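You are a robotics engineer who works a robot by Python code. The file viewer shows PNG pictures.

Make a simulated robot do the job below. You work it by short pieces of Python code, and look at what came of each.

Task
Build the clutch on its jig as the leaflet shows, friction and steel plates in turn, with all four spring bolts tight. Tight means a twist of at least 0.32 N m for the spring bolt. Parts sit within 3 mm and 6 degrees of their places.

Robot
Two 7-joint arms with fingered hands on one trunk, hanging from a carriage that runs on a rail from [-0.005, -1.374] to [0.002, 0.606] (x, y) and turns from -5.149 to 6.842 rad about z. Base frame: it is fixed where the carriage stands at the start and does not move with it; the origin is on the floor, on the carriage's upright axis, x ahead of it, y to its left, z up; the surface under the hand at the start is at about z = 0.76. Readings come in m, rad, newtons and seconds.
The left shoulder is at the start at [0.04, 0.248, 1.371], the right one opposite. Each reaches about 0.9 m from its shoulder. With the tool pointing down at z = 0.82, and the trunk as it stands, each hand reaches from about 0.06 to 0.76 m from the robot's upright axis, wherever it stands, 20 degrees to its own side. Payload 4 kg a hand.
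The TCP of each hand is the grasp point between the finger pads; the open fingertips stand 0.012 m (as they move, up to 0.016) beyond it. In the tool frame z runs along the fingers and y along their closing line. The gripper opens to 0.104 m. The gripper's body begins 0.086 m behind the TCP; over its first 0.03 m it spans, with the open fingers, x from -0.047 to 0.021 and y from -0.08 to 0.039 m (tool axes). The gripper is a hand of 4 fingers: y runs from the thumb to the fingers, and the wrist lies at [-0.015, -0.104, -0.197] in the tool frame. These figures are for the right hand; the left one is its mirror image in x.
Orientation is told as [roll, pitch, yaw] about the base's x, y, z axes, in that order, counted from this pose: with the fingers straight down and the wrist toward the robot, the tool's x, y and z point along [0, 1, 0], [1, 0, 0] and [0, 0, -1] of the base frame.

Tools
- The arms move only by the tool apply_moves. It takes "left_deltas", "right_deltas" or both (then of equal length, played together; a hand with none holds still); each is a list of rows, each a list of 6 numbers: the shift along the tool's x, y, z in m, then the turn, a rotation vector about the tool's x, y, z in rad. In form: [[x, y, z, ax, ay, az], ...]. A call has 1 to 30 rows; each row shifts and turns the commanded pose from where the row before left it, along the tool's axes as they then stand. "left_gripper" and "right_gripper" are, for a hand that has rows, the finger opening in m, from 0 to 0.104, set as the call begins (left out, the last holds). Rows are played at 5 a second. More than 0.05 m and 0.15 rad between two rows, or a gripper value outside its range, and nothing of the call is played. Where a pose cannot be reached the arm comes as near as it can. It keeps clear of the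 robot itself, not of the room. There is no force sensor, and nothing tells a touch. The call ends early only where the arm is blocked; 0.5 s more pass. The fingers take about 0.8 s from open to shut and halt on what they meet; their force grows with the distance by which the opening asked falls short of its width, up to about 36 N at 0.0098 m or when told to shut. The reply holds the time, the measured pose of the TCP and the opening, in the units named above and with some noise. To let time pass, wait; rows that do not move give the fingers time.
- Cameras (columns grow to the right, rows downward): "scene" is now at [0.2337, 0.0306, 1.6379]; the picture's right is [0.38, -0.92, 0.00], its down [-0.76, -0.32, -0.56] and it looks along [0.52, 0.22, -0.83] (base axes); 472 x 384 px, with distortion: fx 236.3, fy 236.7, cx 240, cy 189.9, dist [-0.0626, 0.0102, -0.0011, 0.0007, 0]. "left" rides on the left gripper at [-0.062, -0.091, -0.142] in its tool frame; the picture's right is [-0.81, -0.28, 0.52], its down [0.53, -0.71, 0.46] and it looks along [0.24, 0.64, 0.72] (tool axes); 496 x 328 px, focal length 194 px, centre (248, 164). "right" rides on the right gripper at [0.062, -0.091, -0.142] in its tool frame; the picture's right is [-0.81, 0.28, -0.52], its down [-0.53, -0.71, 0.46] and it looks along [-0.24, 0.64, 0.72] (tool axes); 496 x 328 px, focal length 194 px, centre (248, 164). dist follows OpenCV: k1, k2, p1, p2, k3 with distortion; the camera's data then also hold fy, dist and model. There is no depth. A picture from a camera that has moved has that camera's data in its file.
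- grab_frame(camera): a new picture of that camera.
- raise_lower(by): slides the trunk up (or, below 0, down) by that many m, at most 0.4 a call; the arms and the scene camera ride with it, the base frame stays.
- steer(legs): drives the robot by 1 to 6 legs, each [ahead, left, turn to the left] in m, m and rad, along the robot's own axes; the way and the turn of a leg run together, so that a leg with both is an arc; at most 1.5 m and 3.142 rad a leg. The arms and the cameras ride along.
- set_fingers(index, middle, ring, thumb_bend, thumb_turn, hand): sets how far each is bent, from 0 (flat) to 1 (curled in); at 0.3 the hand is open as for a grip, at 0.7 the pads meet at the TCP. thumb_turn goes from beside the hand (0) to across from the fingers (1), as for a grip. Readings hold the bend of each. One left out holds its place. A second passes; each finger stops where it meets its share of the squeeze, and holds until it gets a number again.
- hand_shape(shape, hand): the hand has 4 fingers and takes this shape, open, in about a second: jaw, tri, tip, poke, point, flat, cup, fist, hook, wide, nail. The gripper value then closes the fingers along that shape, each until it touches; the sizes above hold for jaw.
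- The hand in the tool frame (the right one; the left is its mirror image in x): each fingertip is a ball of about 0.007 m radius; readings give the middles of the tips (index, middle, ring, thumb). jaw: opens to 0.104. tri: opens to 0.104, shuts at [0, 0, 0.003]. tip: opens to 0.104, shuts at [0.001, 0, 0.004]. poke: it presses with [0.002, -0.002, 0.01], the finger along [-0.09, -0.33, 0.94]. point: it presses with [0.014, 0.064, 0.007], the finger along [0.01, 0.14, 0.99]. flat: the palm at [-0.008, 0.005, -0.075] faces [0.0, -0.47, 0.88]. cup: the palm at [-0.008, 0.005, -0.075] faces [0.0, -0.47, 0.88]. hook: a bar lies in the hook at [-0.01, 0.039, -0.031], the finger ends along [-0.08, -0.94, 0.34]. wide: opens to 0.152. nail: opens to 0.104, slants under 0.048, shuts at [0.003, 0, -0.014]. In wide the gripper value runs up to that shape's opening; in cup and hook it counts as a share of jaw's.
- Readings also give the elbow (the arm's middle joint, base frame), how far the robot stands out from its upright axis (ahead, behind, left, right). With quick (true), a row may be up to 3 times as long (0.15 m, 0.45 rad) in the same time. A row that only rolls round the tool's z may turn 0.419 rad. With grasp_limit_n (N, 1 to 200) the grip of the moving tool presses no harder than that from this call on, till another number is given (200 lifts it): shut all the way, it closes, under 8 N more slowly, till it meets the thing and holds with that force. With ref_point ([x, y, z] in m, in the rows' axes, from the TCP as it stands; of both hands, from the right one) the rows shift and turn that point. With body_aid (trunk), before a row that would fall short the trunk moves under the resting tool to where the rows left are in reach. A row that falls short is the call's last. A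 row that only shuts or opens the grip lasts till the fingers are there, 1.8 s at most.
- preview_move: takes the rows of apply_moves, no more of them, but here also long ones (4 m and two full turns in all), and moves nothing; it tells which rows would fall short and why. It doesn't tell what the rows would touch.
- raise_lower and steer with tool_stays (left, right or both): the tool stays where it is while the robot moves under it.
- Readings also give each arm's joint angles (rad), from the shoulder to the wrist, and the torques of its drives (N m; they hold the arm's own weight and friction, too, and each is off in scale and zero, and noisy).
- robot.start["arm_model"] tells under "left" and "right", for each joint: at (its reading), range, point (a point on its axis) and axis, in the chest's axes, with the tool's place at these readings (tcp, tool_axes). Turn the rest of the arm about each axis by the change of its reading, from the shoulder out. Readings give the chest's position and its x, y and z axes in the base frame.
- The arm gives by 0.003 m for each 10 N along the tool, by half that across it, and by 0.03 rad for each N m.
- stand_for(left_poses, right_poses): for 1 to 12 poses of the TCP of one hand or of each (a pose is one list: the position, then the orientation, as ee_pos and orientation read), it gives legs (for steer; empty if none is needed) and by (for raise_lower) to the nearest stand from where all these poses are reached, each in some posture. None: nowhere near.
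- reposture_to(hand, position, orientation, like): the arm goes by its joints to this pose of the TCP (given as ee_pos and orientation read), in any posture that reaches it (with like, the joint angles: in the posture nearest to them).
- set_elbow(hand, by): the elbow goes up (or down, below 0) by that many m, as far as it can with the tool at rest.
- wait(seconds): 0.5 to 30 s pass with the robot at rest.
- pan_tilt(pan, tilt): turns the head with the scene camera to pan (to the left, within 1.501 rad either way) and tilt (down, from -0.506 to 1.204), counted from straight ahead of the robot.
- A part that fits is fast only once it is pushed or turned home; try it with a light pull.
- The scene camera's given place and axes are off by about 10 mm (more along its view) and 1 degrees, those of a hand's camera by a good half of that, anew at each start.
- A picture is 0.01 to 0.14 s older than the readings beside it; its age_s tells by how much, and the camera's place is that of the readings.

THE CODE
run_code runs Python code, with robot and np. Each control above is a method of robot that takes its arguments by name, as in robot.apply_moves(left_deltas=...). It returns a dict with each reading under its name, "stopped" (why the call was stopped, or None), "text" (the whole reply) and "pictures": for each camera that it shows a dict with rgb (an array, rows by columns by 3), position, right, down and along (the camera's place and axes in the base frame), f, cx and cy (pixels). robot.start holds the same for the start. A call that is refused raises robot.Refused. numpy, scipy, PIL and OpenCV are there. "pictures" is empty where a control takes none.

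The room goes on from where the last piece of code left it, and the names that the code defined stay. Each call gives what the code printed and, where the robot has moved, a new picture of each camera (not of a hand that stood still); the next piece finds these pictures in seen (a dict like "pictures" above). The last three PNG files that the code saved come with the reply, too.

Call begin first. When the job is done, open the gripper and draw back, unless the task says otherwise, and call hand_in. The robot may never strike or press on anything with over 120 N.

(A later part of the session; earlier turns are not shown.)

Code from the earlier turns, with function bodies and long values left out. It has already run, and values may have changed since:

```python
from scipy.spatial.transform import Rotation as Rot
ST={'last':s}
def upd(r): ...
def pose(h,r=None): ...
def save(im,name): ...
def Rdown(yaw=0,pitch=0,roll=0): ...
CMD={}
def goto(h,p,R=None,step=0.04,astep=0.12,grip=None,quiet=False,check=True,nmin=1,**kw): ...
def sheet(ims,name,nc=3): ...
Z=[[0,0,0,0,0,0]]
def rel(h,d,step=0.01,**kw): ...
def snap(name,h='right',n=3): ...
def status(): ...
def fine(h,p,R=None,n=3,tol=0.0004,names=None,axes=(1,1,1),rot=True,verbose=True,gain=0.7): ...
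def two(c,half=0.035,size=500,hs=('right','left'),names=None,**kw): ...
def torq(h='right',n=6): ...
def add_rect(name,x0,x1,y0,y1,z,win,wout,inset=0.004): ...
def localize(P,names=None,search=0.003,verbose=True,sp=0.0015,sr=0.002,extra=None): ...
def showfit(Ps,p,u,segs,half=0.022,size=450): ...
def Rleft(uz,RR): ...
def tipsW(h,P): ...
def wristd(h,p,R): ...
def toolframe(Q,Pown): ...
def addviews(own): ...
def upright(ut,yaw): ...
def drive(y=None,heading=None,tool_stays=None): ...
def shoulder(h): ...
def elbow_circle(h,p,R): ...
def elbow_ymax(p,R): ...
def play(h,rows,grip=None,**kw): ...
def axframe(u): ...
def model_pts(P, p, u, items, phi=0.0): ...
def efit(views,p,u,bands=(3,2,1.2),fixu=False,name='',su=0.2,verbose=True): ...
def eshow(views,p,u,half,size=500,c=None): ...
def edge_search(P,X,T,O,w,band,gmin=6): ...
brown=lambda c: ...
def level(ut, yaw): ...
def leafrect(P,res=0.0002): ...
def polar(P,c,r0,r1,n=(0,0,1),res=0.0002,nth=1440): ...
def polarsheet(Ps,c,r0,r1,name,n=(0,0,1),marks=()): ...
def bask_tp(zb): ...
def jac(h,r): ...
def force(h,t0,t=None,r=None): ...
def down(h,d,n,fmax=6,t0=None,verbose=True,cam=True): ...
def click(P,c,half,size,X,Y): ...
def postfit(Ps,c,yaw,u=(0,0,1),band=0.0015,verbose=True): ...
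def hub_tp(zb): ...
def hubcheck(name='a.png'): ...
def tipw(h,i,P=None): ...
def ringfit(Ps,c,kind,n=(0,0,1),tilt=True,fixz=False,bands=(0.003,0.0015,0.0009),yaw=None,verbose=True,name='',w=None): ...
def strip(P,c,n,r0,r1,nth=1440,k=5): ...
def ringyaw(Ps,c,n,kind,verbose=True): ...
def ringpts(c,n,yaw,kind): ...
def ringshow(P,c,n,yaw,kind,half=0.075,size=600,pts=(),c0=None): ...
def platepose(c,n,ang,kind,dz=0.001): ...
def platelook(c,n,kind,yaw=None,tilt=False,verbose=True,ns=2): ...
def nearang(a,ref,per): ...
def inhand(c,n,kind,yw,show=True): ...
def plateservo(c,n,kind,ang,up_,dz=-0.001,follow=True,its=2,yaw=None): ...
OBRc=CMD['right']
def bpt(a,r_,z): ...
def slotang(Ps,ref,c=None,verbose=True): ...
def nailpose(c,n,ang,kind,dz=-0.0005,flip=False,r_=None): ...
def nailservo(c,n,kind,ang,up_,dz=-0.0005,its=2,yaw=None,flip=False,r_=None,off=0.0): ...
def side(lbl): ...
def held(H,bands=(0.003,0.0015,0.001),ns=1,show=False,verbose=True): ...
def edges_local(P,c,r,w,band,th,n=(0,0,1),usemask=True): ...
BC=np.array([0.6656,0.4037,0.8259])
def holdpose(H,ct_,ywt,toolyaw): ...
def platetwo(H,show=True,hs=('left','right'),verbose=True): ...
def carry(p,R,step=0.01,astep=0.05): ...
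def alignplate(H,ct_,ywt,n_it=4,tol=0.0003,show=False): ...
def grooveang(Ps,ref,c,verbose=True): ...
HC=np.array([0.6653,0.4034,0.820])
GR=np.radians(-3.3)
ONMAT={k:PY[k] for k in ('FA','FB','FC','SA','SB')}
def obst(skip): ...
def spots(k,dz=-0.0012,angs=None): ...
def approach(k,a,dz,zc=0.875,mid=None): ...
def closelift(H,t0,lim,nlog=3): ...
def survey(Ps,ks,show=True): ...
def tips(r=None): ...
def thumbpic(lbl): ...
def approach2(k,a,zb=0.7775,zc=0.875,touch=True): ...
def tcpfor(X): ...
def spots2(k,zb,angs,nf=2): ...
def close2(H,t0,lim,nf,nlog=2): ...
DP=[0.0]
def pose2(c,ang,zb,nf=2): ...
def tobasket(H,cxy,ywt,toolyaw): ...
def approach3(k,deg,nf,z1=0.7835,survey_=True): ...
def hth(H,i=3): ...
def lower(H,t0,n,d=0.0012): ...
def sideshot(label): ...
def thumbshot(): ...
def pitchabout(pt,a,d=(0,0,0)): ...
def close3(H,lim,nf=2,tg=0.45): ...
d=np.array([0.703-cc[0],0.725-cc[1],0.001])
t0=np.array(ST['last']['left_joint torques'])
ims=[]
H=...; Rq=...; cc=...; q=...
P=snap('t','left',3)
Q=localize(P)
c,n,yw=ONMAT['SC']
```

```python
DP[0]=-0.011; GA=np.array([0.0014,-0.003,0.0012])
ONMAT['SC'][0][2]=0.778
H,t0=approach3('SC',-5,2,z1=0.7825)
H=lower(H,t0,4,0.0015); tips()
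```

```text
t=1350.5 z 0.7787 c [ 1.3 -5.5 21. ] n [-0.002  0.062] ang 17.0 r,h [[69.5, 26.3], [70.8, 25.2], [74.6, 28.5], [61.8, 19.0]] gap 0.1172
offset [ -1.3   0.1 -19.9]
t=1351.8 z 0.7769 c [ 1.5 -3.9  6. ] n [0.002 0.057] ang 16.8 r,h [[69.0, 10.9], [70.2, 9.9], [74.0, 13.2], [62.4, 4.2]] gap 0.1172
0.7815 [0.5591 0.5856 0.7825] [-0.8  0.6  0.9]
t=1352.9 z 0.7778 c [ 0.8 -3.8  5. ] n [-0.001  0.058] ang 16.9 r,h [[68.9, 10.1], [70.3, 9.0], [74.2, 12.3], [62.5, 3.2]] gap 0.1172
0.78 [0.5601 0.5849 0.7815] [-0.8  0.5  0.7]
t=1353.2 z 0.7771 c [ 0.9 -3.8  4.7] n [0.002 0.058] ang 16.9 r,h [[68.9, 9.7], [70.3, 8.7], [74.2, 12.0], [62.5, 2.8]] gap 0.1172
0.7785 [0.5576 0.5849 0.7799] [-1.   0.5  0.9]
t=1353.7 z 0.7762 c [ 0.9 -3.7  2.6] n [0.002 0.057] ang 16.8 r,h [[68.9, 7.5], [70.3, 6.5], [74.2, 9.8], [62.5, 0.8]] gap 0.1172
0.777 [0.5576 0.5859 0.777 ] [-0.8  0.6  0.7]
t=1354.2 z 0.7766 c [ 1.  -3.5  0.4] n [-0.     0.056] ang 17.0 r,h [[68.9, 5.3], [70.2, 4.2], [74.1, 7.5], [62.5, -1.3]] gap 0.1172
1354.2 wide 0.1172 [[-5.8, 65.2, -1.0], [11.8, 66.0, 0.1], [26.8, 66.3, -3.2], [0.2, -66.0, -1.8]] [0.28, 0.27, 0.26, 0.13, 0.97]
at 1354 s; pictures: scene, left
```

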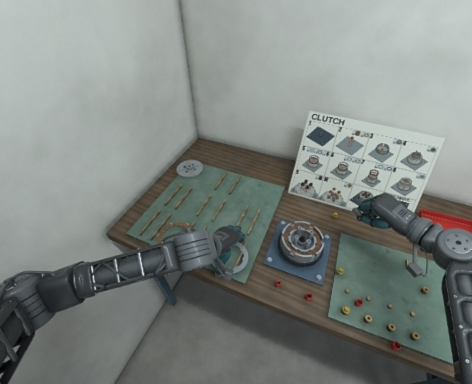

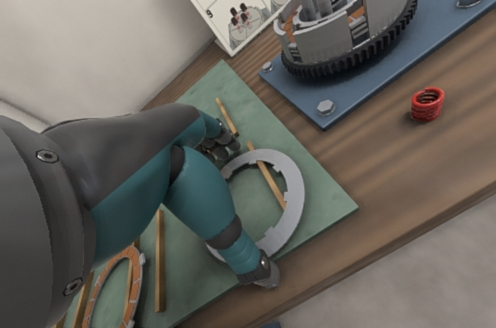

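```python
pitchabout([0,0.06,0],-0.006,np.array([-0.0004,0,-0.0015])); H=held(H,ns=2); print(force('left',t0).round(1))
H=lower(H,t0,1,0.0016); tips()
```

```text
t=1354.8 z 0.7774 c [ 1.3 -2.5 -2.3] n [-0.001  0.056] ang 17.1 r,h [[68.0, 2.5], [69.3, 1.4], [73.2, 4.7], [63.4, -4.1]] gap 0.1172
[ 0.2  0.2 -0.3]
0.7735 [0.5581 0.5844 0.7746] [-0.6  0.5  0.8]
t=1355.3 z 0.7776 c [ 1.5 -2.3 -3.2] n [-0.003  0.056] ang 17.2 r,h [[68.0, 1.6], [69.2, 0.5], [73.1, 3.7], [63.5, -5.0]] gap 0.1172
1355.3 wide 0.1172 [[-5.8, 65.2, -1.0], [11.8, 66.0, 0.1], [26.8, 66.3, -3.2], [0.2, -66.0, -1.8]] [0.28, 0.27, 0.26, 0.13, 0.97]
at 1355 s; pictures: scene, left
```

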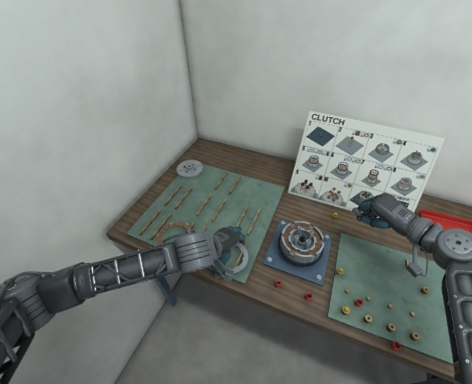

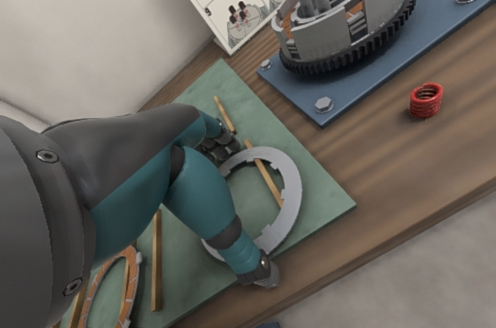

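```python
ims=[]; H=close2(H,t0,3.0,2,nlog=1); sheet(ims,'a.png',3)
```

```text
1357.6 fingers 0.1042 [[-6.0, 52.0, 3.1], [11.7, 57.7, 2.0], [26.8, 66.3, -3.2], [0.2, -66.0, -1.8]] [0.36, 0.31, 0.26, 0.11, 0.97]
1359.2 fingers 0.1043 [[-6.0, 52.0, 3.1], [11.7, 57.7, 2.0], [26.8, 66.3, -3.2], [1.0, -67.7, -1.7]] [0.36, 0.32, 0.26, 0.11, 0.97]
t=1359.2 z 0.7765 c [ 2.  -7.9 -3.6] n [-0.     0.064] ang 16.8 r,h [[60.8, -2.8], [66.6, -1.4], [78.1, 4.4], [59.5, -5.7]] gap 0.1043
F [ 0.9 -0.2  1.9]
t=1360.0 z 0.7802 c [ 2.1 -8.1 -2.4] n [0.047 0.062] ang 16.5 r,h [[60.9, -2.1], [65.6, -0.9], [78.1, 6.5], [59.4, -4.4]] gap 0.1043
t=1360.8 z 0.7831 c [ 2.1 -8.2 -2. ] n [0.121 0.068] ang 16.5 r,h [[60.9, -1.9], [65.6, 0.6], [77.9, 9.2], [59.4, -4.4]] gap 0.1043
t=1361.5 z 0.7863 c [ 2.  -8.6 -1.6] n [0.215 0.068] ang 16.4 r,h [[61.3, -2.2], [66.0, 2.1], [78.0, 12.0], [59.0, -4.1]] gap 0.1043
t=1363.0 z 0.7863 c [ 2.  -8.7 -1.6] n [0.226 0.069] ang 16.3 r,h [[61.3, -2.2], [66.0, 2.3], [78.0, 12.3], [58.9, -4.2]] gap 0.1043
at 1363 s; pictures: scene, left, a.png
```

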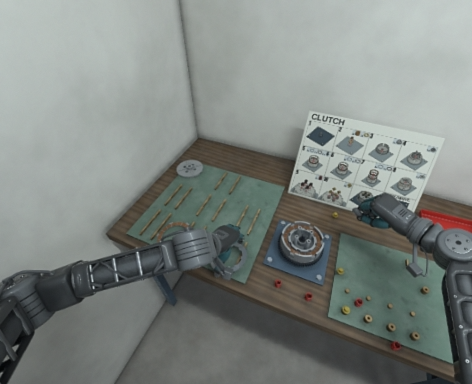

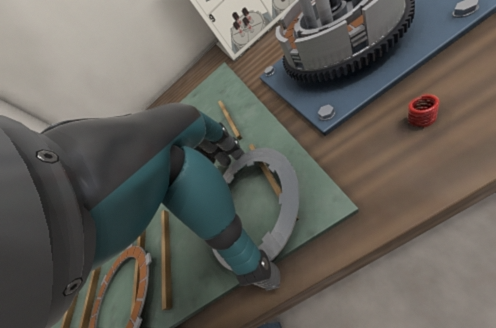

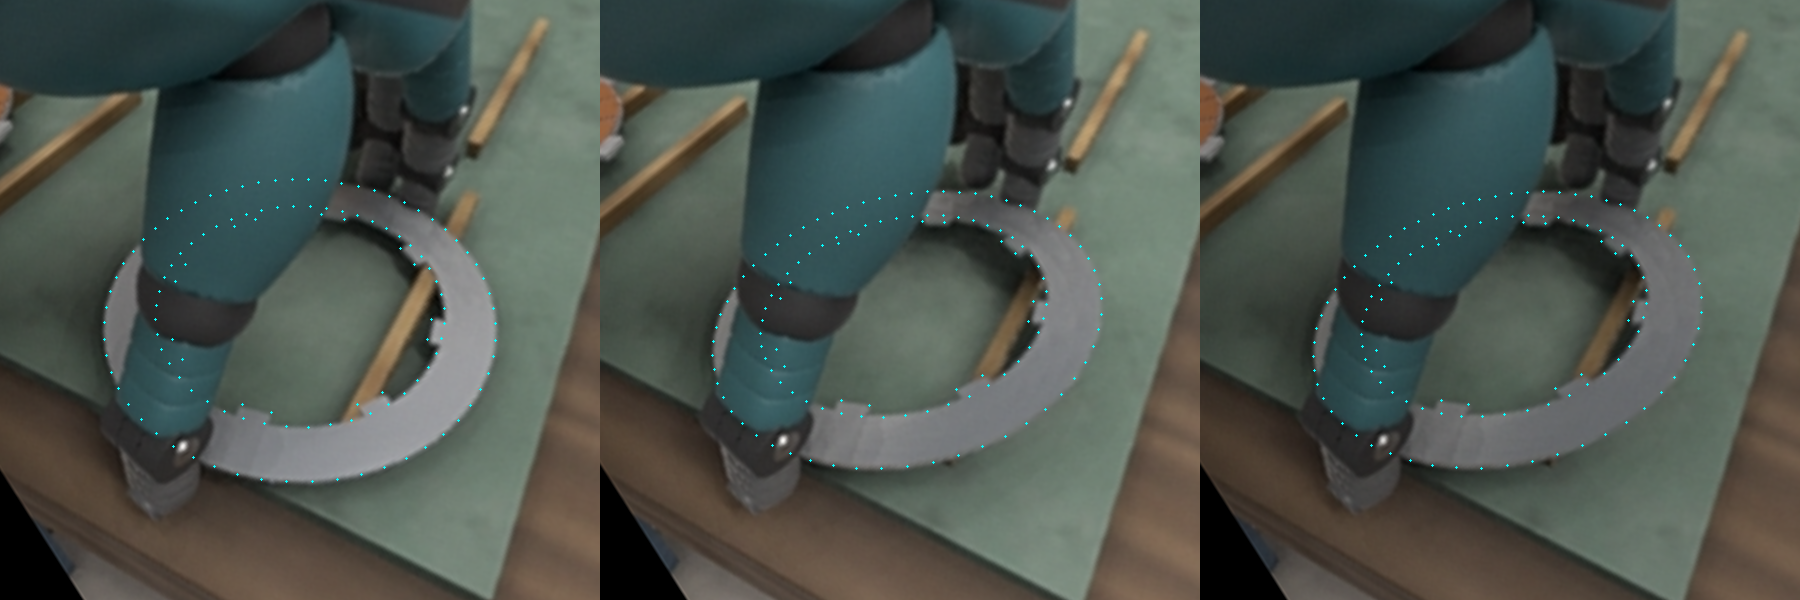

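```python
rel('left',[0,0,-0.008],step=0.003,quiet=True); H=held(H,ns=1)
rel('left',[0,0,-0.003],step=0.003,quiet=True); H=held(H,ns=2); print(force('left',t0).round(1))
upd(robot.set_fingers(hand='left',middle=0.45)); tips(); upd(robot.wait(seconds=1)); tips(); H=held(H,ns=2)
```

```text
t=1363.9 z 0.7789 c [ 2.  -8.4 -2.1] n [0.067 0.077] ang 16.9 r,h [[61.2, -1.1], [65.9, 0.5], [78.3, 8.4], [59.1, -5.1]] gap 0.1043
t=1364.5 z 0.7766 c [ 2.1 -8.1 -2.8] n [0.    0.061] ang 16.6 r,h [[60.8, -2.2], [65.5, -1.9], [78.2, 4.9], [59.5, -4.7]] gap 0.1043
[-1.   0.6  1. ]
1365.4 fingers 0.1043 [[-6.0, 52.0, 3.1], [11.2, 52.4, 2.2], [26.8, 66.3, -3.2], [1.0, -67.7, -1.7]] [0.36, 0.36, 0.26, 0.11, 0.97]
1366.4 fingers 0.1044 [[-6.0, 52.0, 3.1], [11.2, 52.4, 2.2], [26.8, 66.3, -3.2], [1.0, -67.7, -1.7]] [0.36, 0.36, 0.26, 0.1, 0.97]
t=1366.4 z 0.7767 c [ 2.  -8.4 -3. ] n [0.    0.062] ang 16.7 r,h [[61.2, -2.3], [61.7, -1.4], [78.6, 4.9], [59.1, -5.0]] gap 0.1044
at 1366 s; pictures: scene, left
```

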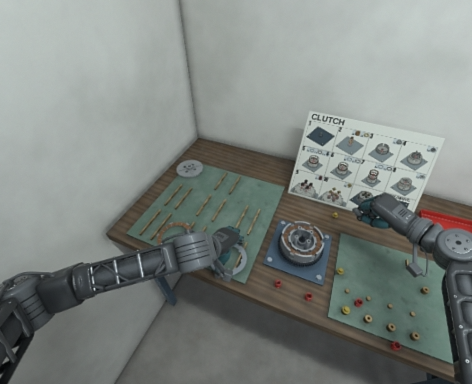

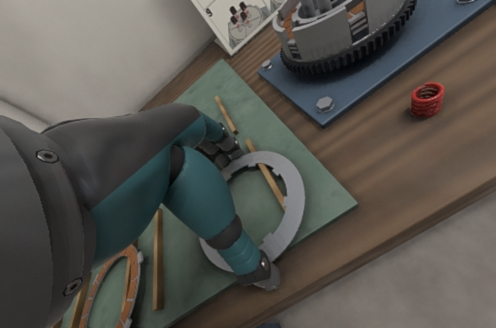

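```python
H=lower(H,t0,2,0.0008)
ims=[]
for i in range(4):
    rel('left',[0,0,0.004],step=0.002,quiet=True); H=held(H,show=i==3)
upd(robot.wait(seconds=1.5)); H=held(H,show=True); sheet(ims,'a.png',2)
```

```text
0.7737 [0.5572 0.586  0.776 ] [0.7 0.6 1.4]
t=1366.8 z 0.7766 c [ 2.  -8.5 -3. ] n [0.001 0.064] ang 16.7 r,h [[61.3, -2.2], [61.8, -1.3], [78.6, 5.0], [59.0, -5.1]] gap 0.1044
0.7729 [0.557  0.5858 0.7757] [0.9 0.7 3.3]
t=1367.2 z 0.7772 c [ 2.3 -8.3 -3.2] n [0.001 0.062] ang 16.7 r,h [[61.1, -2.5], [61.6, -1.6], [78.4, 4.7], [59.2, -5.2]] gap 0.1044
t=1368.1 z 0.7793 c [ 2.2 -8.5 -2.6] n [0.    0.059] ang 16.7 r,h [[61.3, -2.1], [61.8, -1.1], [78.6, 5.1], [59.0, -4.4]] gap 0.1038
t=1368.8 z 0.7837 c [ 2.2 -8.8 -2. ] n [0.111 0.062] ang 16.6 r,h [[60.3, -1.9], [62.0, 0.6], [78.6, 8.6], [58.7, -4.1]] gap 0.1038
t=1369.5 z 0.7869 c [ 2.1 -9.2 -1.7] n [0.198 0.065] ang 16.5 r,h [[60.6, -2.1], [62.3, 2.0], [78.6, 11.2], [58.4, -4.1]] gap 0.1038
t=1370.2 z 0.7898 c [ 1.9 -9.6 -1.7] n [0.291 0.067] ang 16.0 r,h [[62.0, -2.3], [60.6, 2.7], [78.7, 13.7], [58.0, -4.2]] gap 0.1038
t=1371.7 z 0.7897 c [ 1.8 -9.6 -1.7] n [0.299 0.068] ang 15.9 r,h [[62.1, -2.3], [60.7, 2.9], [78.7, 14.0], [57.9, -4.2]] gap 0.1038
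at 1372 s; pictures: scene, left, a.png
```

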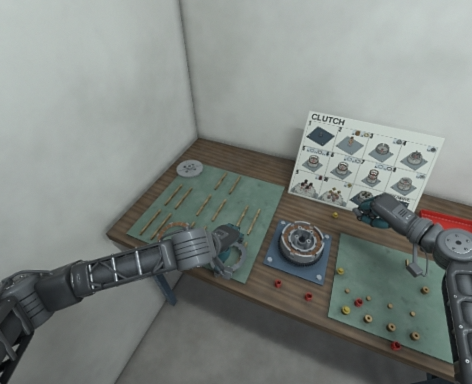

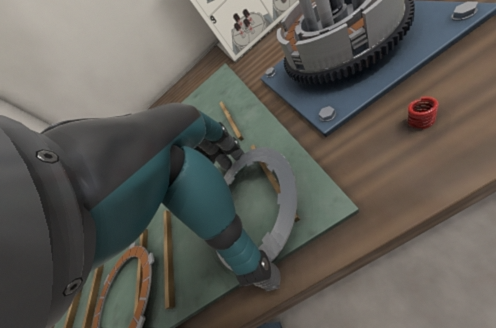

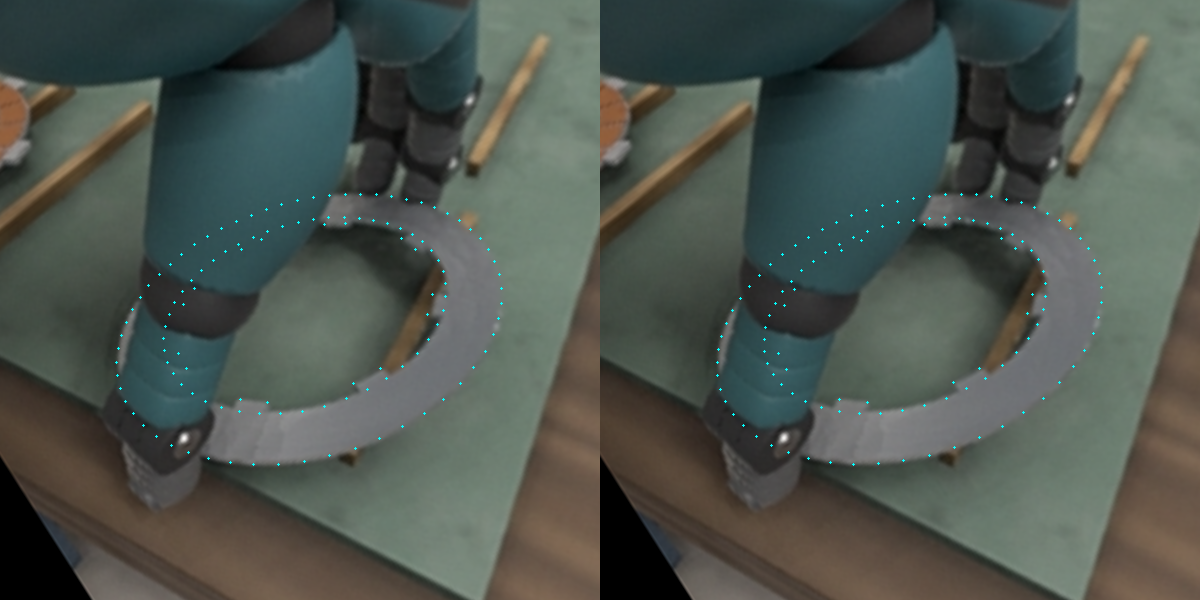

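```python
rel('left',[0,0,-0.0145],step=0.003,quiet=True); H=held(H,ns=1,bands=(0.015,0.008,0.003,0.001))
play('left',Z*3,grip=0.128,grasp_limit_n=200); rel('left',[0,0,0.02],step=0.01,quiet=True); play('left',Z*3,grip=0.117)
P=snap('t','left',3); Q=localize(P); ONMAT['SC']=(np.array([0.550,0.586,0.778]),np.array([0,0,1.]),0.); survey([Q],['SC'])
c,n,yw=ONMAT['SC']; save(ringshow(Q,c,n,yw,'S',0.085,700),'a.png'); tips()
```

```text
t=1373.0 z 0.7780 c [ 2.  -8.9 -3.2] n [0.    0.061] ang 16.5 r,h [[60.4, -1.0], [61.6, -1.2], [79.0, 4.6], [58.6, -5.0]] gap 0.1039
loc left [] 28 dv [-1.2  0.8  0.7  1.2 -2.2 -0.8] sd [0.11 0.06 0.06 0.28 0.6  0.49] med res 0.39
 yaw deg [9.84] -> 9.84
SC S c [0.548  0.5881 0.7782] n [-0.002 -0.     1.   ] pts 127 inl 0.96 rms 0.12
   moved [-2.   2.1  0.2]
1376.6 wide 0.1177 [[-5.4, 65.5, -1.4], [10.8, 66.3, 0.4], [27.1, 66.6, -4.2], [0.3, -66.6, -2.0]] [0.28, 0.27, 0.26, 0.09, 0.97]
at 1377 s; pictures: scene, left, a.png
```

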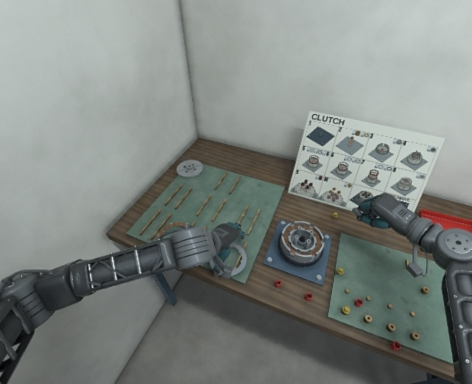

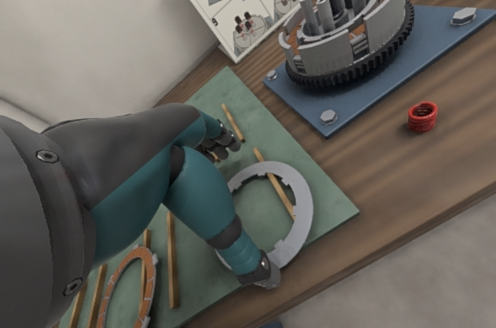

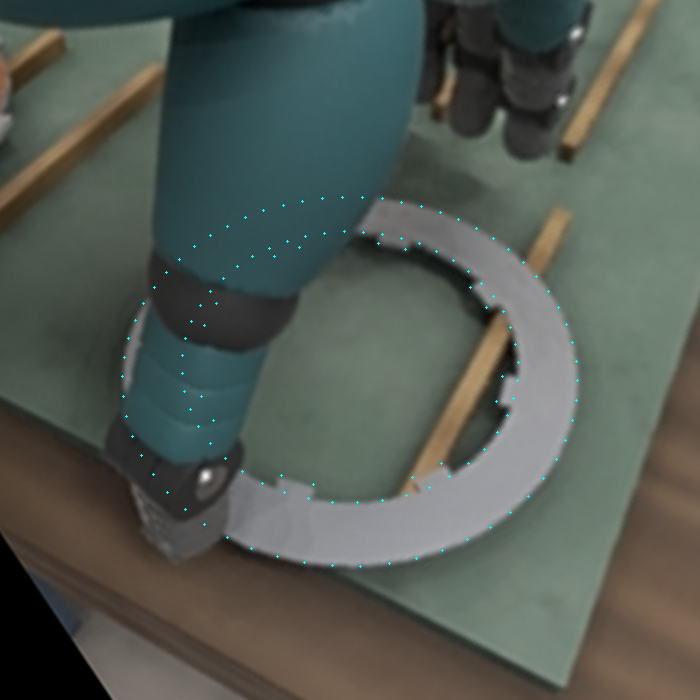

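```python
DP[0]=-0.002
H,t0=approach3('SC',-5,2,z1=0.7815)
H=lower(H,t0,3,0.0018)
for i in range(3):
    rel('left',[0.003,-0.0003,0],step=0.0015,quiet=True); H=held(H,ns=2); print(force('left',t0).round(1),(pose('left')[0]+pose('left')[1]@H['c']).round(4))
tips()
```

```text
t=1377.2 z 0.7792 c [ 0.2 -4.6 20. ] n [-0.006  0.06 ] ang 16.3 r,h [[69.0, 25.6], [68.9, 24.0], [74.7, 28.2], [63.2, 18.2]] gap 0.1176
offset [ -0.7  -1.1 -18.8]
t=1378.5 z 0.7792 c [ 2.  -2.2  4.5] n [-0.004  0.056] ang 16.3 r,h [[67.7, 9.7], [67.2, 8.2], [72.7, 12.5], [64.6, 2.9]] gap 0.1176
0.781 [0.5494 0.5864 0.7801] [-1.3  0.6  1.7]
t=1379.4 z 0.7772 c [ 1.7 -2.2  3.7] n [-0.003  0.054] ang 16.3 r,h [[67.7, 8.7], [67.2, 7.2], [72.8, 11.5], [64.7, 2.2]] gap 0.1176
0.7792 [0.548  0.5873 0.7774] [-1.2  0.7  1.3]
t=1379.9 z 0.7760 c [ 1.9 -1.7  1.9] n [-0.002  0.051] ang 16.4 r,h [[67.3, 6.7], [66.8, 5.2], [72.4, 9.5], [65.0, 0.6]] gap 0.1176
0.7774 [0.5503 0.588  0.7775] [0.  0.1 0.3]
t=1380.5 z 0.7770 c [ 1.6 -2.3 -0.3] n [-0.004  0.05 ] ang 16.3 r,h [[68.0, 4.5], [67.6, 3.0], [73.2, 7.2], [64.3, -1.5]] gap 0.1176
t=1381.5 z 0.7778 c [ 1.2 -5.6 -0.8] n [-0.004  0.051] ang 16.5 r,h [[71.3, 4.3], [71.0, 2.8], [76.5, 7.0], [61.0, -1.9]] gap 0.1176
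[-0.1  0.3  0.3] [0.548  0.589  0.7775]
t=1382.2 z 0.7763 c [ 2.1 -7.6 -1.1] n [-0.004  0.049] ang 16.4 r,h [[73.4, 3.9], [72.8, 2.4], [78.0, 6.6], [59.0, -2.0]] gap 0.1176
[-0.9  0.3  0.7] [0.548  0.5884 0.777 ]
t=1383.1 z 0.7781 c [ 2.3 -7.6 -1.5] n [-0.007  0.051] ang 16.5 r,h [[73.4, 3.6], [72.8, 2.1], [78.0, 6.3], [59.0, -2.5]] gap 0.1176
[ 0.6  0.1 -0.4] [0.5513 0.5881 0.778 ]
1383.1 wide 0.1176 [[-5.4, 65.5, -1.4], [11.0, 64.7, 0.0], [27.1, 66.6, -4.2], [0.3, -66.6, -2.0]] [0.28, 0.27, 0.26, 0.09, 0.97]
at 1383 s; pictures: scene, left
```

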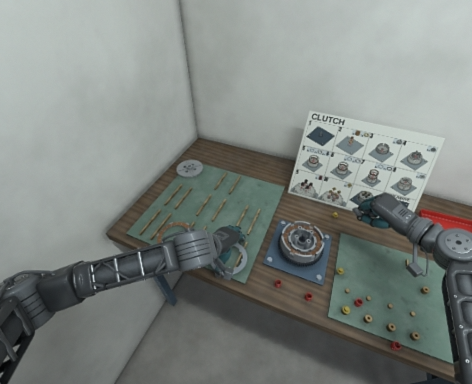

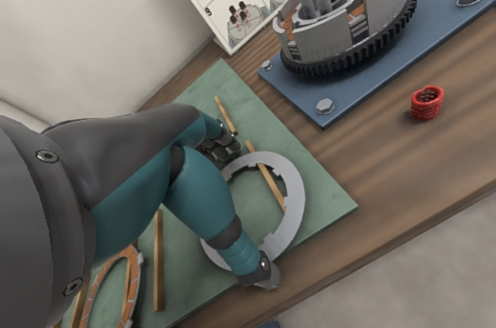

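```python
rel('left',[0.003,-0.0003,-0.0003],step=0.0015,quiet=True); H=held(H,ns=2)
ims=[]; H=close3(H,3.0)
t0=np.array(ST['last']['left_joint torques'])
H=lower(H,t0,2,0.0008); tips()
```

```text
t=1383.8 z 0.7774 c [ 2.3 -7.6 -2.3] n [-0.004  0.049] ang 16.3 r,h [[73.5, 2.8], [72.9, 1.3], [78.1, 5.5], [58.9, -3.2]] gap 0.1176
1385.7 fingers 0.1068 [[-6.5, 55.4, 2.2], [10.1, 55.7, 0.9], [27.1, 66.6, -4.2], [-0.1, -67.3, -2.2]] [0.34, 0.33, 0.26, 0.08, 0.97]
1386.2 fingers 0.104 [[-6.5, 52.8, 2.9], [11.4, 52.8, 2.3], [27.1, 66.6, -4.2], [-0.5, -67.1, -3.0]] [0.36, 0.35, 0.26, 0.07, 0.97]
1386.7 fingers 0.1036 [[-5.8, 51.0, 3.6], [11.5, 51.2, 2.6], [27.1, 66.6, -4.2], [0.2, -67.8, -3.1]] [0.37, 0.37, 0.26, 0.06, 0.97]
1387.2 fingers 0.1035 [[-5.8, 51.0, 3.6], [11.5, 51.2, 2.6], [27.1, 66.6, -4.2], [-0.1, -67.4, -1.3]] [0.37, 0.37, 0.26, 0.09, 0.97]
1387.8 fingers 0.1034 [[-5.8, 51.0, 3.6], [11.5, 51.2, 2.6], [27.1, 66.6, -4.2], [-0.1, -67.4, -1.3]] [0.37, 0.37, 0.26, 0.09, 0.97]
t=1387.8 z 0.7764 c [ 2.  -9.5 -2.2] n [-0.004  0.054] ang 16.2 r,h [[61.2, -2.4], [61.6, -1.5], [79.9, 6.1], [57.9, -4.0]] gap 0.1034
0.7763 [0.5609 0.5844 0.776 ] [0.  0.2 0.4]
t=1388.3 z 0.7770 c [ 2.3 -9.4 -2.1] n [-0.005  0.053] ang 16.2 r,h [[61.1, -2.5], [61.4, -1.6], [79.7, 6.0], [58.0, -3.9]] gap 0.1035
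0.7755 [0.561  0.5843 0.7755] [-1.3  0.6  2.4]
t=1388.8 z 0.7767 c [ 2.2 -9.4 -2.6] n [-0.005  0.054] ang 16.3 r,h [[61.2, -2.8], [61.5, -1.9], [79.8, 5.7], [57.9, -4.4]] gap 0.1035
1388.8 fingers 0.1035 [[-5.8, 51.0, 3.6], [11.5, 51.2, 2.6], [27.1, 66.6, -4.2], [-0.1, -67.4, -1.3]] [0.37, 0.37, 0.26, 0.09, 0.97]
at 1389 s; pictures: scene, left
```

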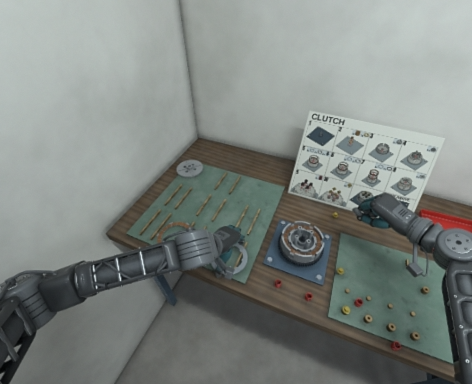

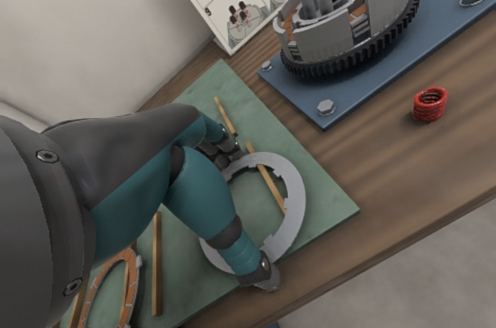

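```python
pitchabout([0,-0.067,-0.002],0.011); H=held(H,ns=2); print(force('left',t0).round(1))
ims=[]
for i in range(4):
    rel('left',[0,0,0.004],step=0.002,quiet=True); H=held(H,show=i==3)
upd(robot.wait(seconds=1.5)); H=held(H,show=True); sheet(ims,'a.png',2)
```

```text
t=1389.3 z 0.7766 c [ 2.1 -9.5 -2.4] n [-0.     0.047] ang 16.4 r,h [[61.2, -3.1], [61.6, -2.1], [79.9, 5.4], [57.8, -3.8]] gap 0.1034
[-0.8  0.4  4.2]
t=1390.6 z 0.7790 c [ 2.  -9.4 -1.7] n [-0.02   0.044] ang 16.1 r,h [[61.1, -2.5], [61.5, -1.8], [79.9, 5.3], [58.0, -2.9]] gap 0.1034
t=1391.4 z 0.7834 c [ 1.9 -9.8 -1.6] n [-0.004  0.059] ang 16.4 r,h [[61.5, -1.6], [61.9, -0.6], [80.2, 7.0], [57.5, -3.7]] gap 0.1034
t=1392.2 z 0.7874 c [ 2.  -9.5 -1.6] n [-0.017  0.047] ang 16.2 r,h [[61.2, -2.2], [61.5, -1.5], [79.9, 5.7], [57.9, -2.9]] gap 0.1034
t=1392.9 z 0.7919 c [ 2.  -9.7 -1.6] n [-0.01   0.056] ang 16.3 r,h [[61.4, -1.7], [61.8, -0.9], [80.1, 6.6], [57.6, -3.5]] gap 0.1034
t=1394.4 z 0.7918 c [ 2.  -9.5 -1.6] n [-0.017  0.046] ang 16.3 r,h [[61.2, -2.2], [61.5, -1.5], [79.9, 5.7], [57.9, -2.9]] gap 0.1034
at 1394 s; pictures: scene, left, a.png
```

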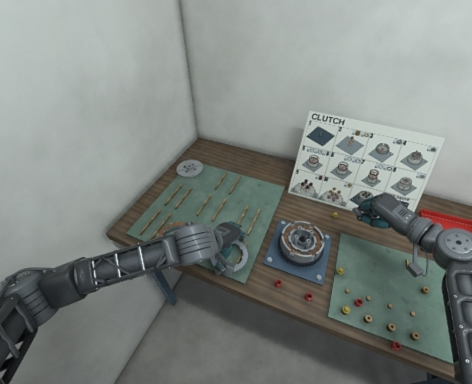

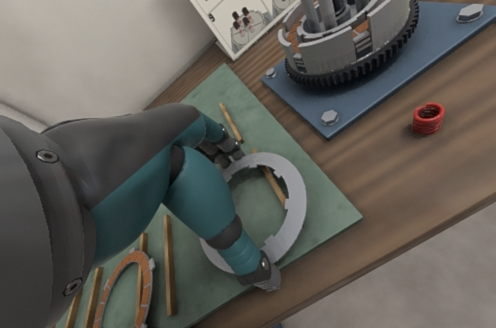

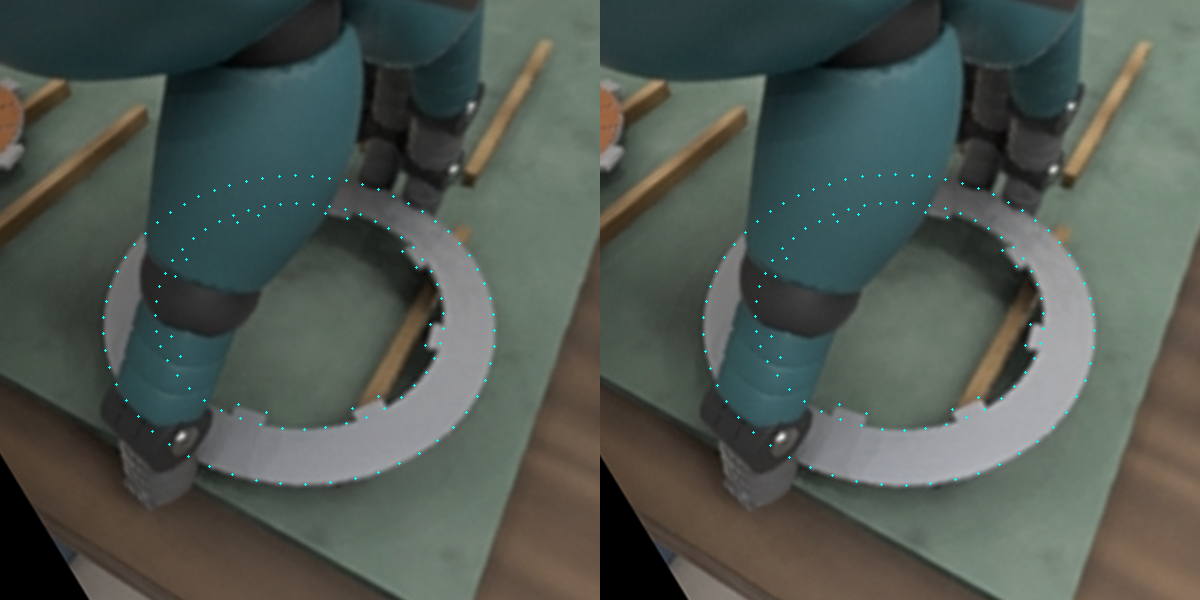

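```python
ims=[]; H,zt,c=tobasket(H,HC,GR,-0.8); sheet(ims,'a.png',2)
```

```text
t=1396.8 z 0.8683 c [ 2.  -9.3 -1.5] n [-0.019  0.042] ang 16.1 r,h [[61.0, -2.4], [61.3, -1.7], [79.8, 5.4], [58.1, -2.6]] gap 0.1034
t=1399.0 z 0.8714 c [ 2.  -9.2 -1.4] n [-0.02   0.037] ang 15.9 r,h [[60.8, -2.6], [61.2, -2.0], [79.7, 5.1], [58.2, -2.2]] gap 0.1034
t=1402.6 z 0.8663 c [ 2.  -9.5 -1.1] n [-0.01   0.048] ang 16.0 r,h [[61.1, -1.7], [61.5, -0.9], [79.9, 6.5], [57.9, -2.5]] gap 0.1034
release top z 0.8369396676961077
  err [ 0.34 -1.64 -6.21] rot [ -1. -17.  -8.] pred diff [ 0.3 -0.2 -0.1] yaws [41.95 42.18 42.13]
  err [ 0.52  0.33 -0.24] rot [-1. -1.  1.] pred diff [-0.2  0.   0.3] yaws [41.45 41.62 41.71]
  err [-0.35 -0.31 -0.56] rot [-2. -3.  2.] pred diff [-0.1 -0.   0.1] yaws [41.45 41.56 41.57]
  err [-0.17 -0.17 -0.24] rot [-2. -2.  3.] pred diff [-0.1 -0.   0.1] yaws [41.44 41.54 41.58]
t=1405.5 z 0.8374 c [ 2.  -9.6 -1.1] n [-0.011  0.037] ang 16.1 r,h [[61.2, -2.3], [61.6, -1.5], [80.1, 5.7], [57.8, -1.9]] gap 0.1034
at 1406 s; pictures: scene, left, a.png
```

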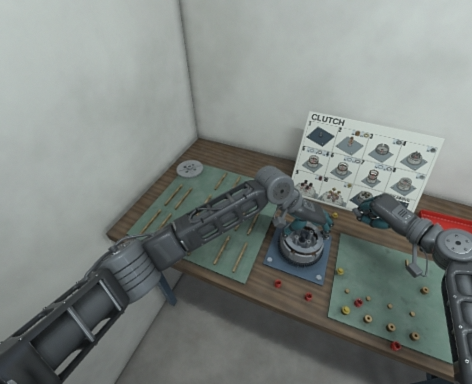

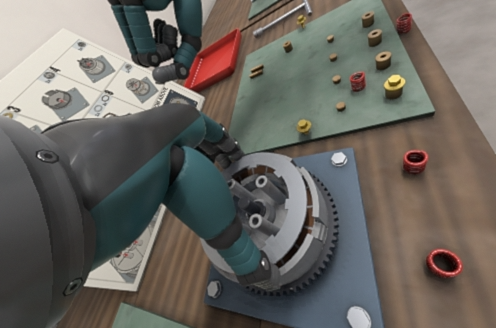

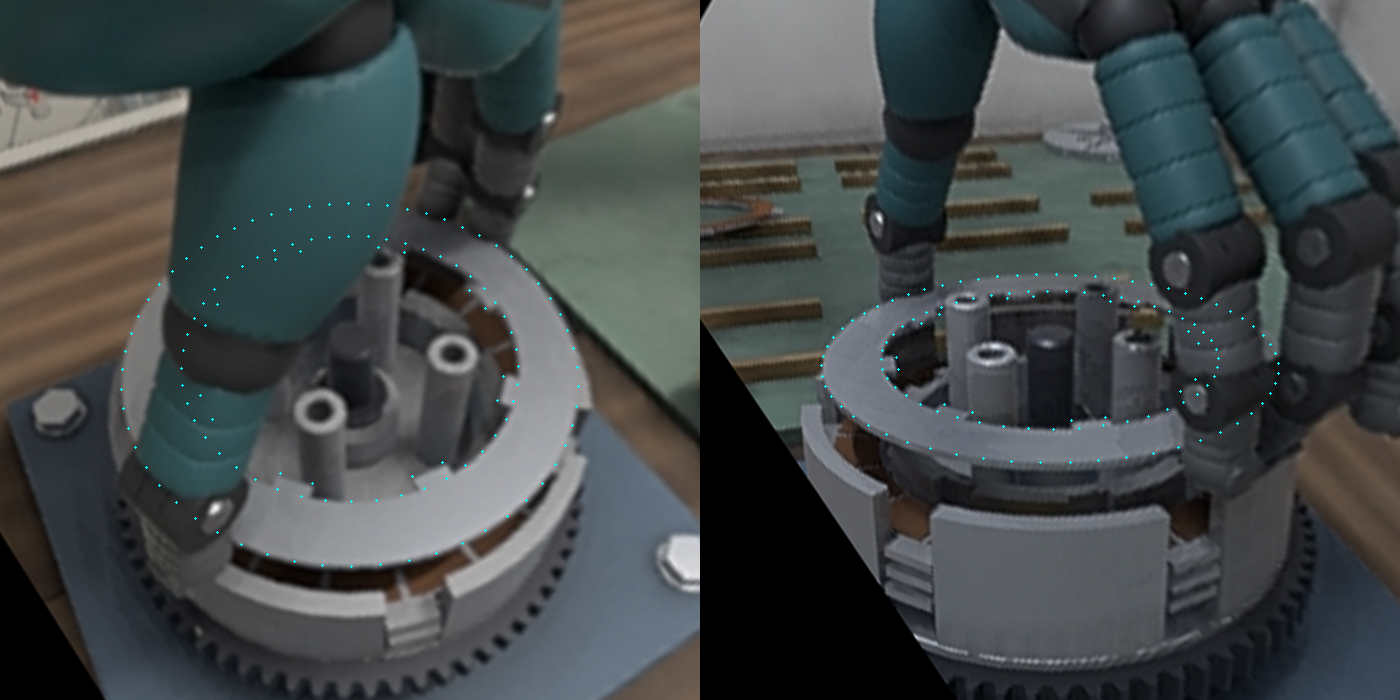

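```python
ims=[]
play('left',Z*4,grip=0.135,grasp_limit_n=200); rel('left',[0,0,0.02],quiet=True)
Qs=two(BC-[0,0,.005],0.085,700,hs=('left','right')); sheet(ims,'a.png',2)
```

```text
at 1408 s; pictures: scene, left, a.png
```

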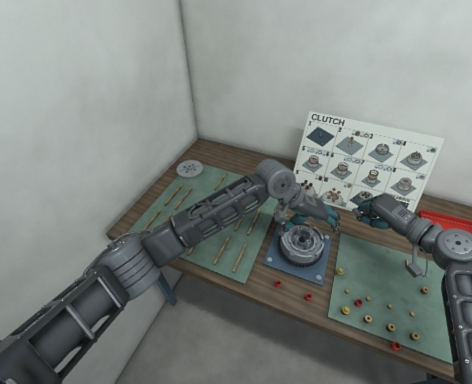

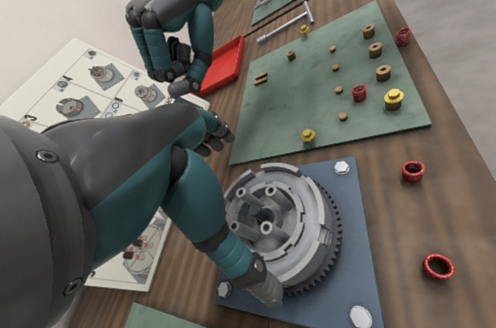

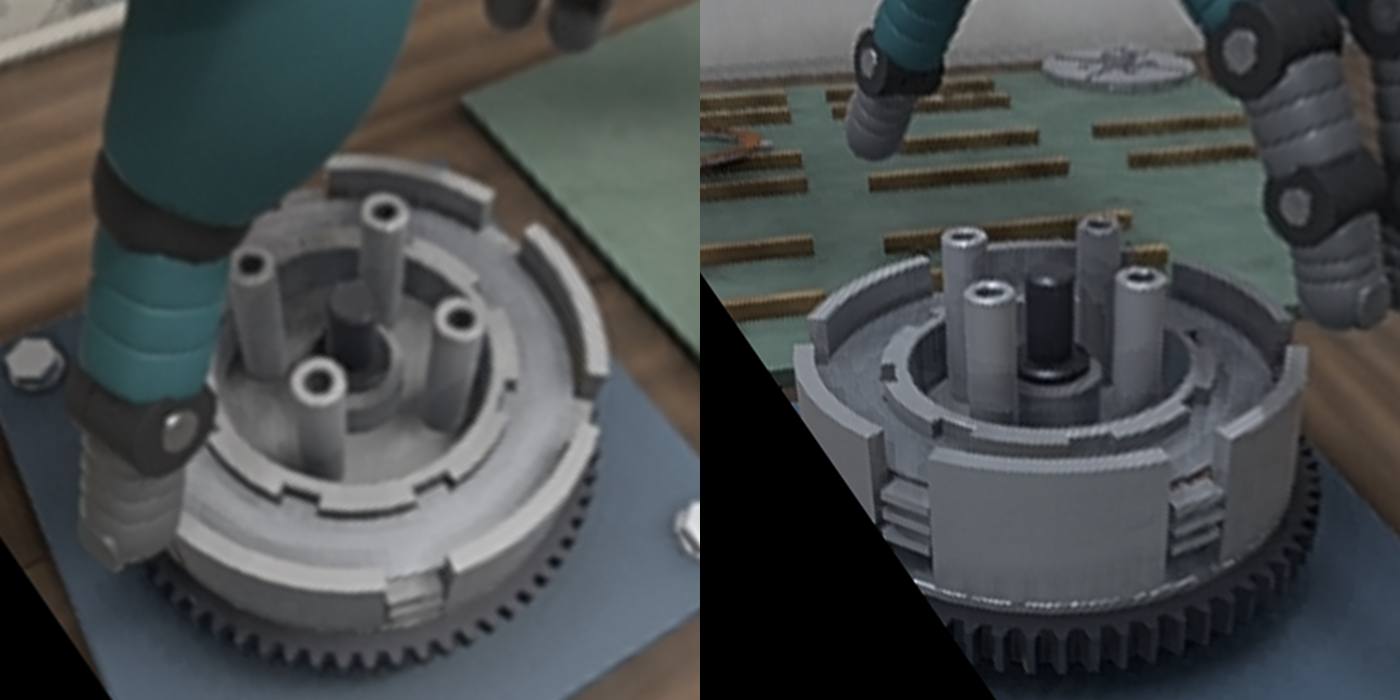

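```python
del ONMAT['SC']; DP[0]=0.0
rel('left',[0,0,0.04],step=0.02,quiet=True)
p,R=pose2([0.575,0.74,0],np.radians(-40),0.85,3); goto('left',[0.62,0.62,0.90],R,grip=0.117,quiet=True); goto('left',p,R)
P=snap('t','left',3); Q=localize(P); survey([Q],['FB'])
c,n,yw=ONMAT['FB']; save(ringshow(Q,c,n,yw,'F',0.1,900),'a.png'); FB0=ONMAT['FB']
for cx in (0.555,0.57):
  for cy in np.arange(0.710,0.742,0.004):
    ONMAT['FB']=(np.array([cx,cy,0.7796]),np.array([0,0,1.]),yw)
    s=spots2('FB',0.7765,[np.degrees(yw)-90,np.degrees(yw)-30],3); print(cx,round(cy,3),s)
ONMAT['FB']=FB0; status()
```

```text
lowered left elbow [0.2408, 0.8572, 0.9288]
lowered left elbow [0.2152, 0.8171, 0.8712]
t=1417.2 left [0.5735, 0.7365, 0.8532] [-0.003, -0.049, -0.786] gap 0.1161 err mm [0.4 2.5 1.9] mrad [-1.  3.  4.]
loc left [] 29 dv [-1.5 -0.2  0.6  4.  -0.2  1.9] sd [0.22 0.14 0.15 0.49 0.72 0.63] med res 0.3
 yaw deg [46.21] -> 46.21
FB F c [0.5536 0.776  0.7781] n [-0.001  0.092  0.996] pts 179 inl 0.93 rms 0.16
   moved [-0.8 -0.6  1.4]
0.555 0.71 [(-43.8, [23.7, 22.9, 8.8, -1.5], 0.471), (16.2, [-4.1, 9.9, -2.1, 14.3], 0.409)]
0.555 0.714 [(-43.8, [27.6, 18.9, 5.0, 1.3], 0.472), (16.2, [-0.1, 6.1, -3.1, 13.2], 0.409)]
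0.555 0.718 [(-43.8, [26.7, 14.9, 1.3, 4.7], 0.474), (16.2, [3.9, 2.4, -3.0, 12.8], 0.41)]
0.555 0.722 [(-43.8, [22.7, 10.9, -1.9, 8.4], 0.475), (16.2, [7.9, -1.2, -2.2, 12.9], 0.41)]
0.555 0.726 [(-43.8, [18.7, 6.9, -3.1, 12.2], 0.476), (16.2, [10.9, -4.9, 0.8, 12.9], 0.411)]
0.555 0.73 [(-43.8, [14.7, 2.9, -2.9, 16.1], 0.478), (16.2, [7.2, -5.9, 4.5, 13.7], 0.412)]
0.555 0.734 [(-43.8, [10.7, -1.1, -2.3, 20.0], 0.479), (16.2, [3.5, -6.7, 8.3, 15.1], 0.412)]
0.555 0.738 [(-43.8, [6.7, -5.1, -0.9, 23.9], 0.48), (16.2, [-0.2, -3.1, 12.2, 17.1], 0.413)]
0.555 0.742 [(-43.8, [2.7, -6.0, 0.4, 27.9], 0.482), (16.2, [-3.8, 0.9, 16.2, 19.6], 0.413)]
0.57 0.71 [(-43.8, [23.7, 22.9, 8.8, -4.5], 0.485), (16.2, [-1.4, 11.1, -2.1, 1.9], 0.423)]
0.57 0.714 [(-43.8, [27.6, 18.9, 5.0, -0.5], 0.486), (16.2, [1.4, 7.1, -3.1, -0.9], 0.423)]
0.57 0.718 [(-43.8, [26.7, 14.9, 1.3, 3.5], 0.487), (16.2, [4.9, 3.1, -3.0, -2.2], 0.424)]
0.57 0.722 [(-43.8, [22.7, 10.9, -1.9, 7.5], 0.488), (16.2, [8.6, -0.9, -2.2, -2.1], 0.424)]
0.57 0.726 [(-43.8, [18.7, 6.9, -3.1, 11.5], 0.49), (16.2, [12.4, -4.7, 0.8, -1.8], 0.425)]
0.57 0.73 [(-43.8, [14.7, 2.9, -2.9, 15.5], 0.491), (16.2, [8.9, -5.5, 4.5, 0.4], 0.425)]
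0.57 0.734 [(-43.8, [10.7, -1.1, -2.3, 19.5], 0.492), (16.2, [5.1, -6.0, 8.3, 3.6], 0.426)]
0.57 0.738 [(-43.8, [6.7, -5.1, -0.9, 23.5], 0.494), (16.2, [1.6, -2.9, 12.2, 7.2], 0.427)]
0.57 0.742 [(-43.8, [2.7, -6.0, 0.8, 27.5], 0.495), (16.2, [-1.3, 1.0, 16.2, 11.0], 0.427)]
robot [0.0031, 0.4174, -0.098] chest [0.0003, 0.4148, 1.117] out [0.788, 0.094, 0.516, 0.374] elbows [0.1939, 0.8234, 0.8698] [0.283, 0.0834, 0.9502] stopped None
at 1417 s; pictures: scene, left, a.png
```

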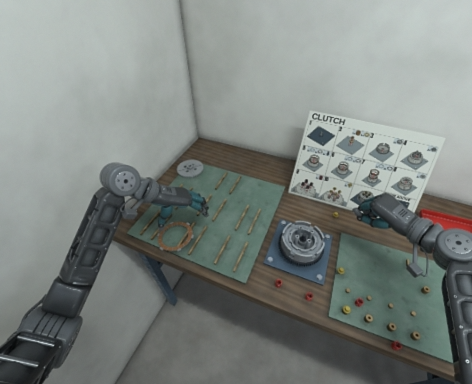

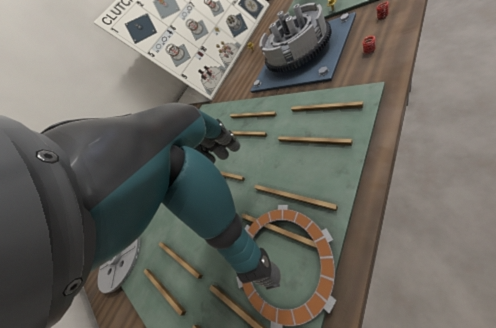

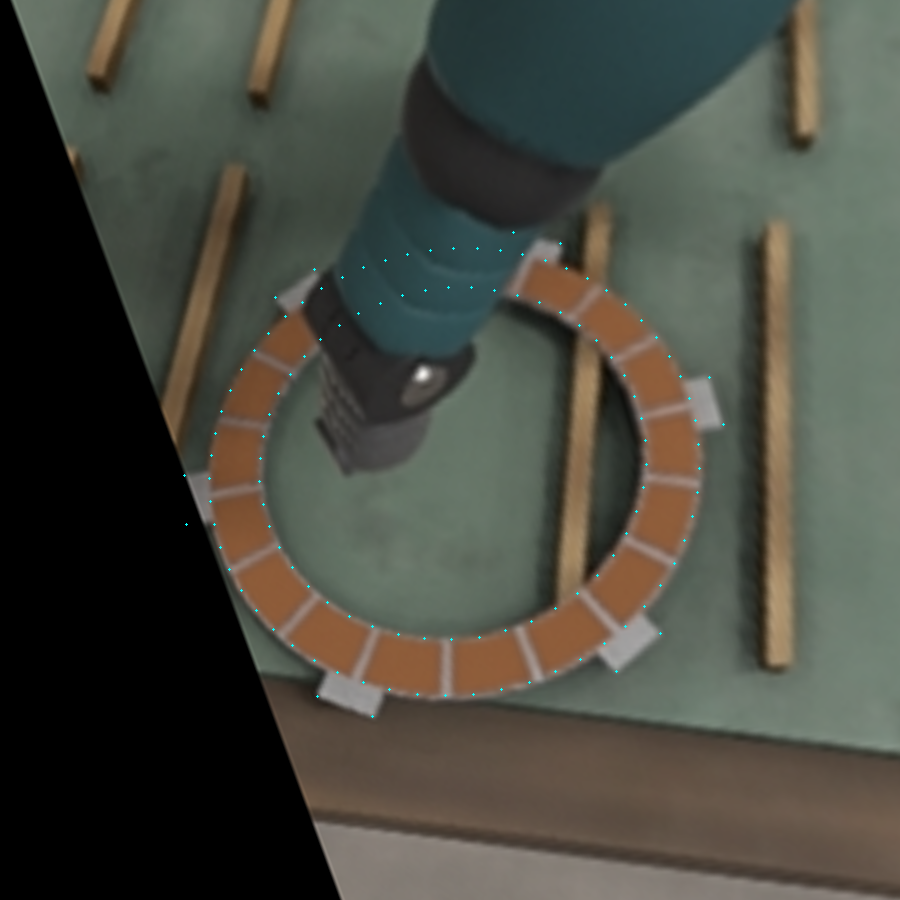

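```python
TH=np.array([0,-0.066,-0.002]); Rd=Rdown(-0.75)@Rot.from_rotvec([-0.15,0,0]).as_matrix()
def thumbto(x,**kw): return goto('left',np.array(x)-Rd@TH,Rd,quiet=True,**kw)
thumbto([0.5545,0.748,0.81],step=0.02)
P=fine('left',np.array([0.5545,0.748,0.81])-Rd@TH,Rd,n=2)
rel('left',[0,0,-0.018],step=0.006,quiet=True); P=fine('left',np.array([0.5545,0.748,0.791])-Rd@TH,Rd,n=2)
rel('left',[0,0,-0.005],step=0.003,quiet=True); t0=np.array(ST['last']['left_joint torques'])
ims=[]
def look(dy):
    P=snap('t','left',2); Q=localize(P,verbose=False); c,n,yw=ONMAT['FB']; ONMAT['FB']=(c+[0,dy,0],n,yw); survey([Q],['FB']); c,n,yw=ONMAT['FB']
    print('thumb',tipw('left',3,P).round(4),force('left',t0).round(1)); ims.append(ringshow(Q,c,n,yw,'F',0.09,600))
look(0)
rel('left',[0,-0.012,0],step=0.003,quiet=True); look(-0.004)
rel('left',[0,-0.010,0],step=0.003,quiet=True); look(-0.010)
sheet(ims,'a.png',3)
```

```text
fine left [-1.4  0.4 -1.1] [-9. -7.  4.] lm11 -> [-0.6 -0.6 -0.1] [-2. -2.  4.] lm11 -> [-0.2  0.5 -0.3] [-2. -2.  4.] lm11
fine left [ 0.7  0.4 -0.7] [ 1. -3.  4.] lm8 -> [ 1.   0.4 -0.5] [ 1. -2.  3.] lm8 -> [ 0.2  0.2 -0.6] [ 1. -2.  4.] lm8
 yaw deg [46.08] -> 46.08
FB F c [0.5549 0.7766 0.7767] n [-0.006  0.088  0.996] pts 93 inl 0.96 rms 0.17
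   moved [ 1.3  0.6 -1.4]
thumb [0.5538 0.7488 0.7873] [-0. -0. -0.]
 yaw deg [45.76] -> 45.76
FB F c [0.5554 0.7755 0.7748] n [-0.02   0.085  0.996] pts 74 inl 0.88 rms 0.18
   moved [ 0.5  2.9 -1.9]
thumb [0.5534 0.7373 0.7871] [ 0.2  0.1 -0.2]
 yaw deg [48.21] -> 48.21
FB F c [0.554  0.7655 0.774 ] n [-0.099  0.026  0.995] pts 75 inl 0.93 rms 0.14
   moved [-1.4  0.  -0.8]
thumb [0.5541 0.727  0.7869] [-0.1  0.3  0. ]
at 1425 s; pictures: scene, left, a.png
```

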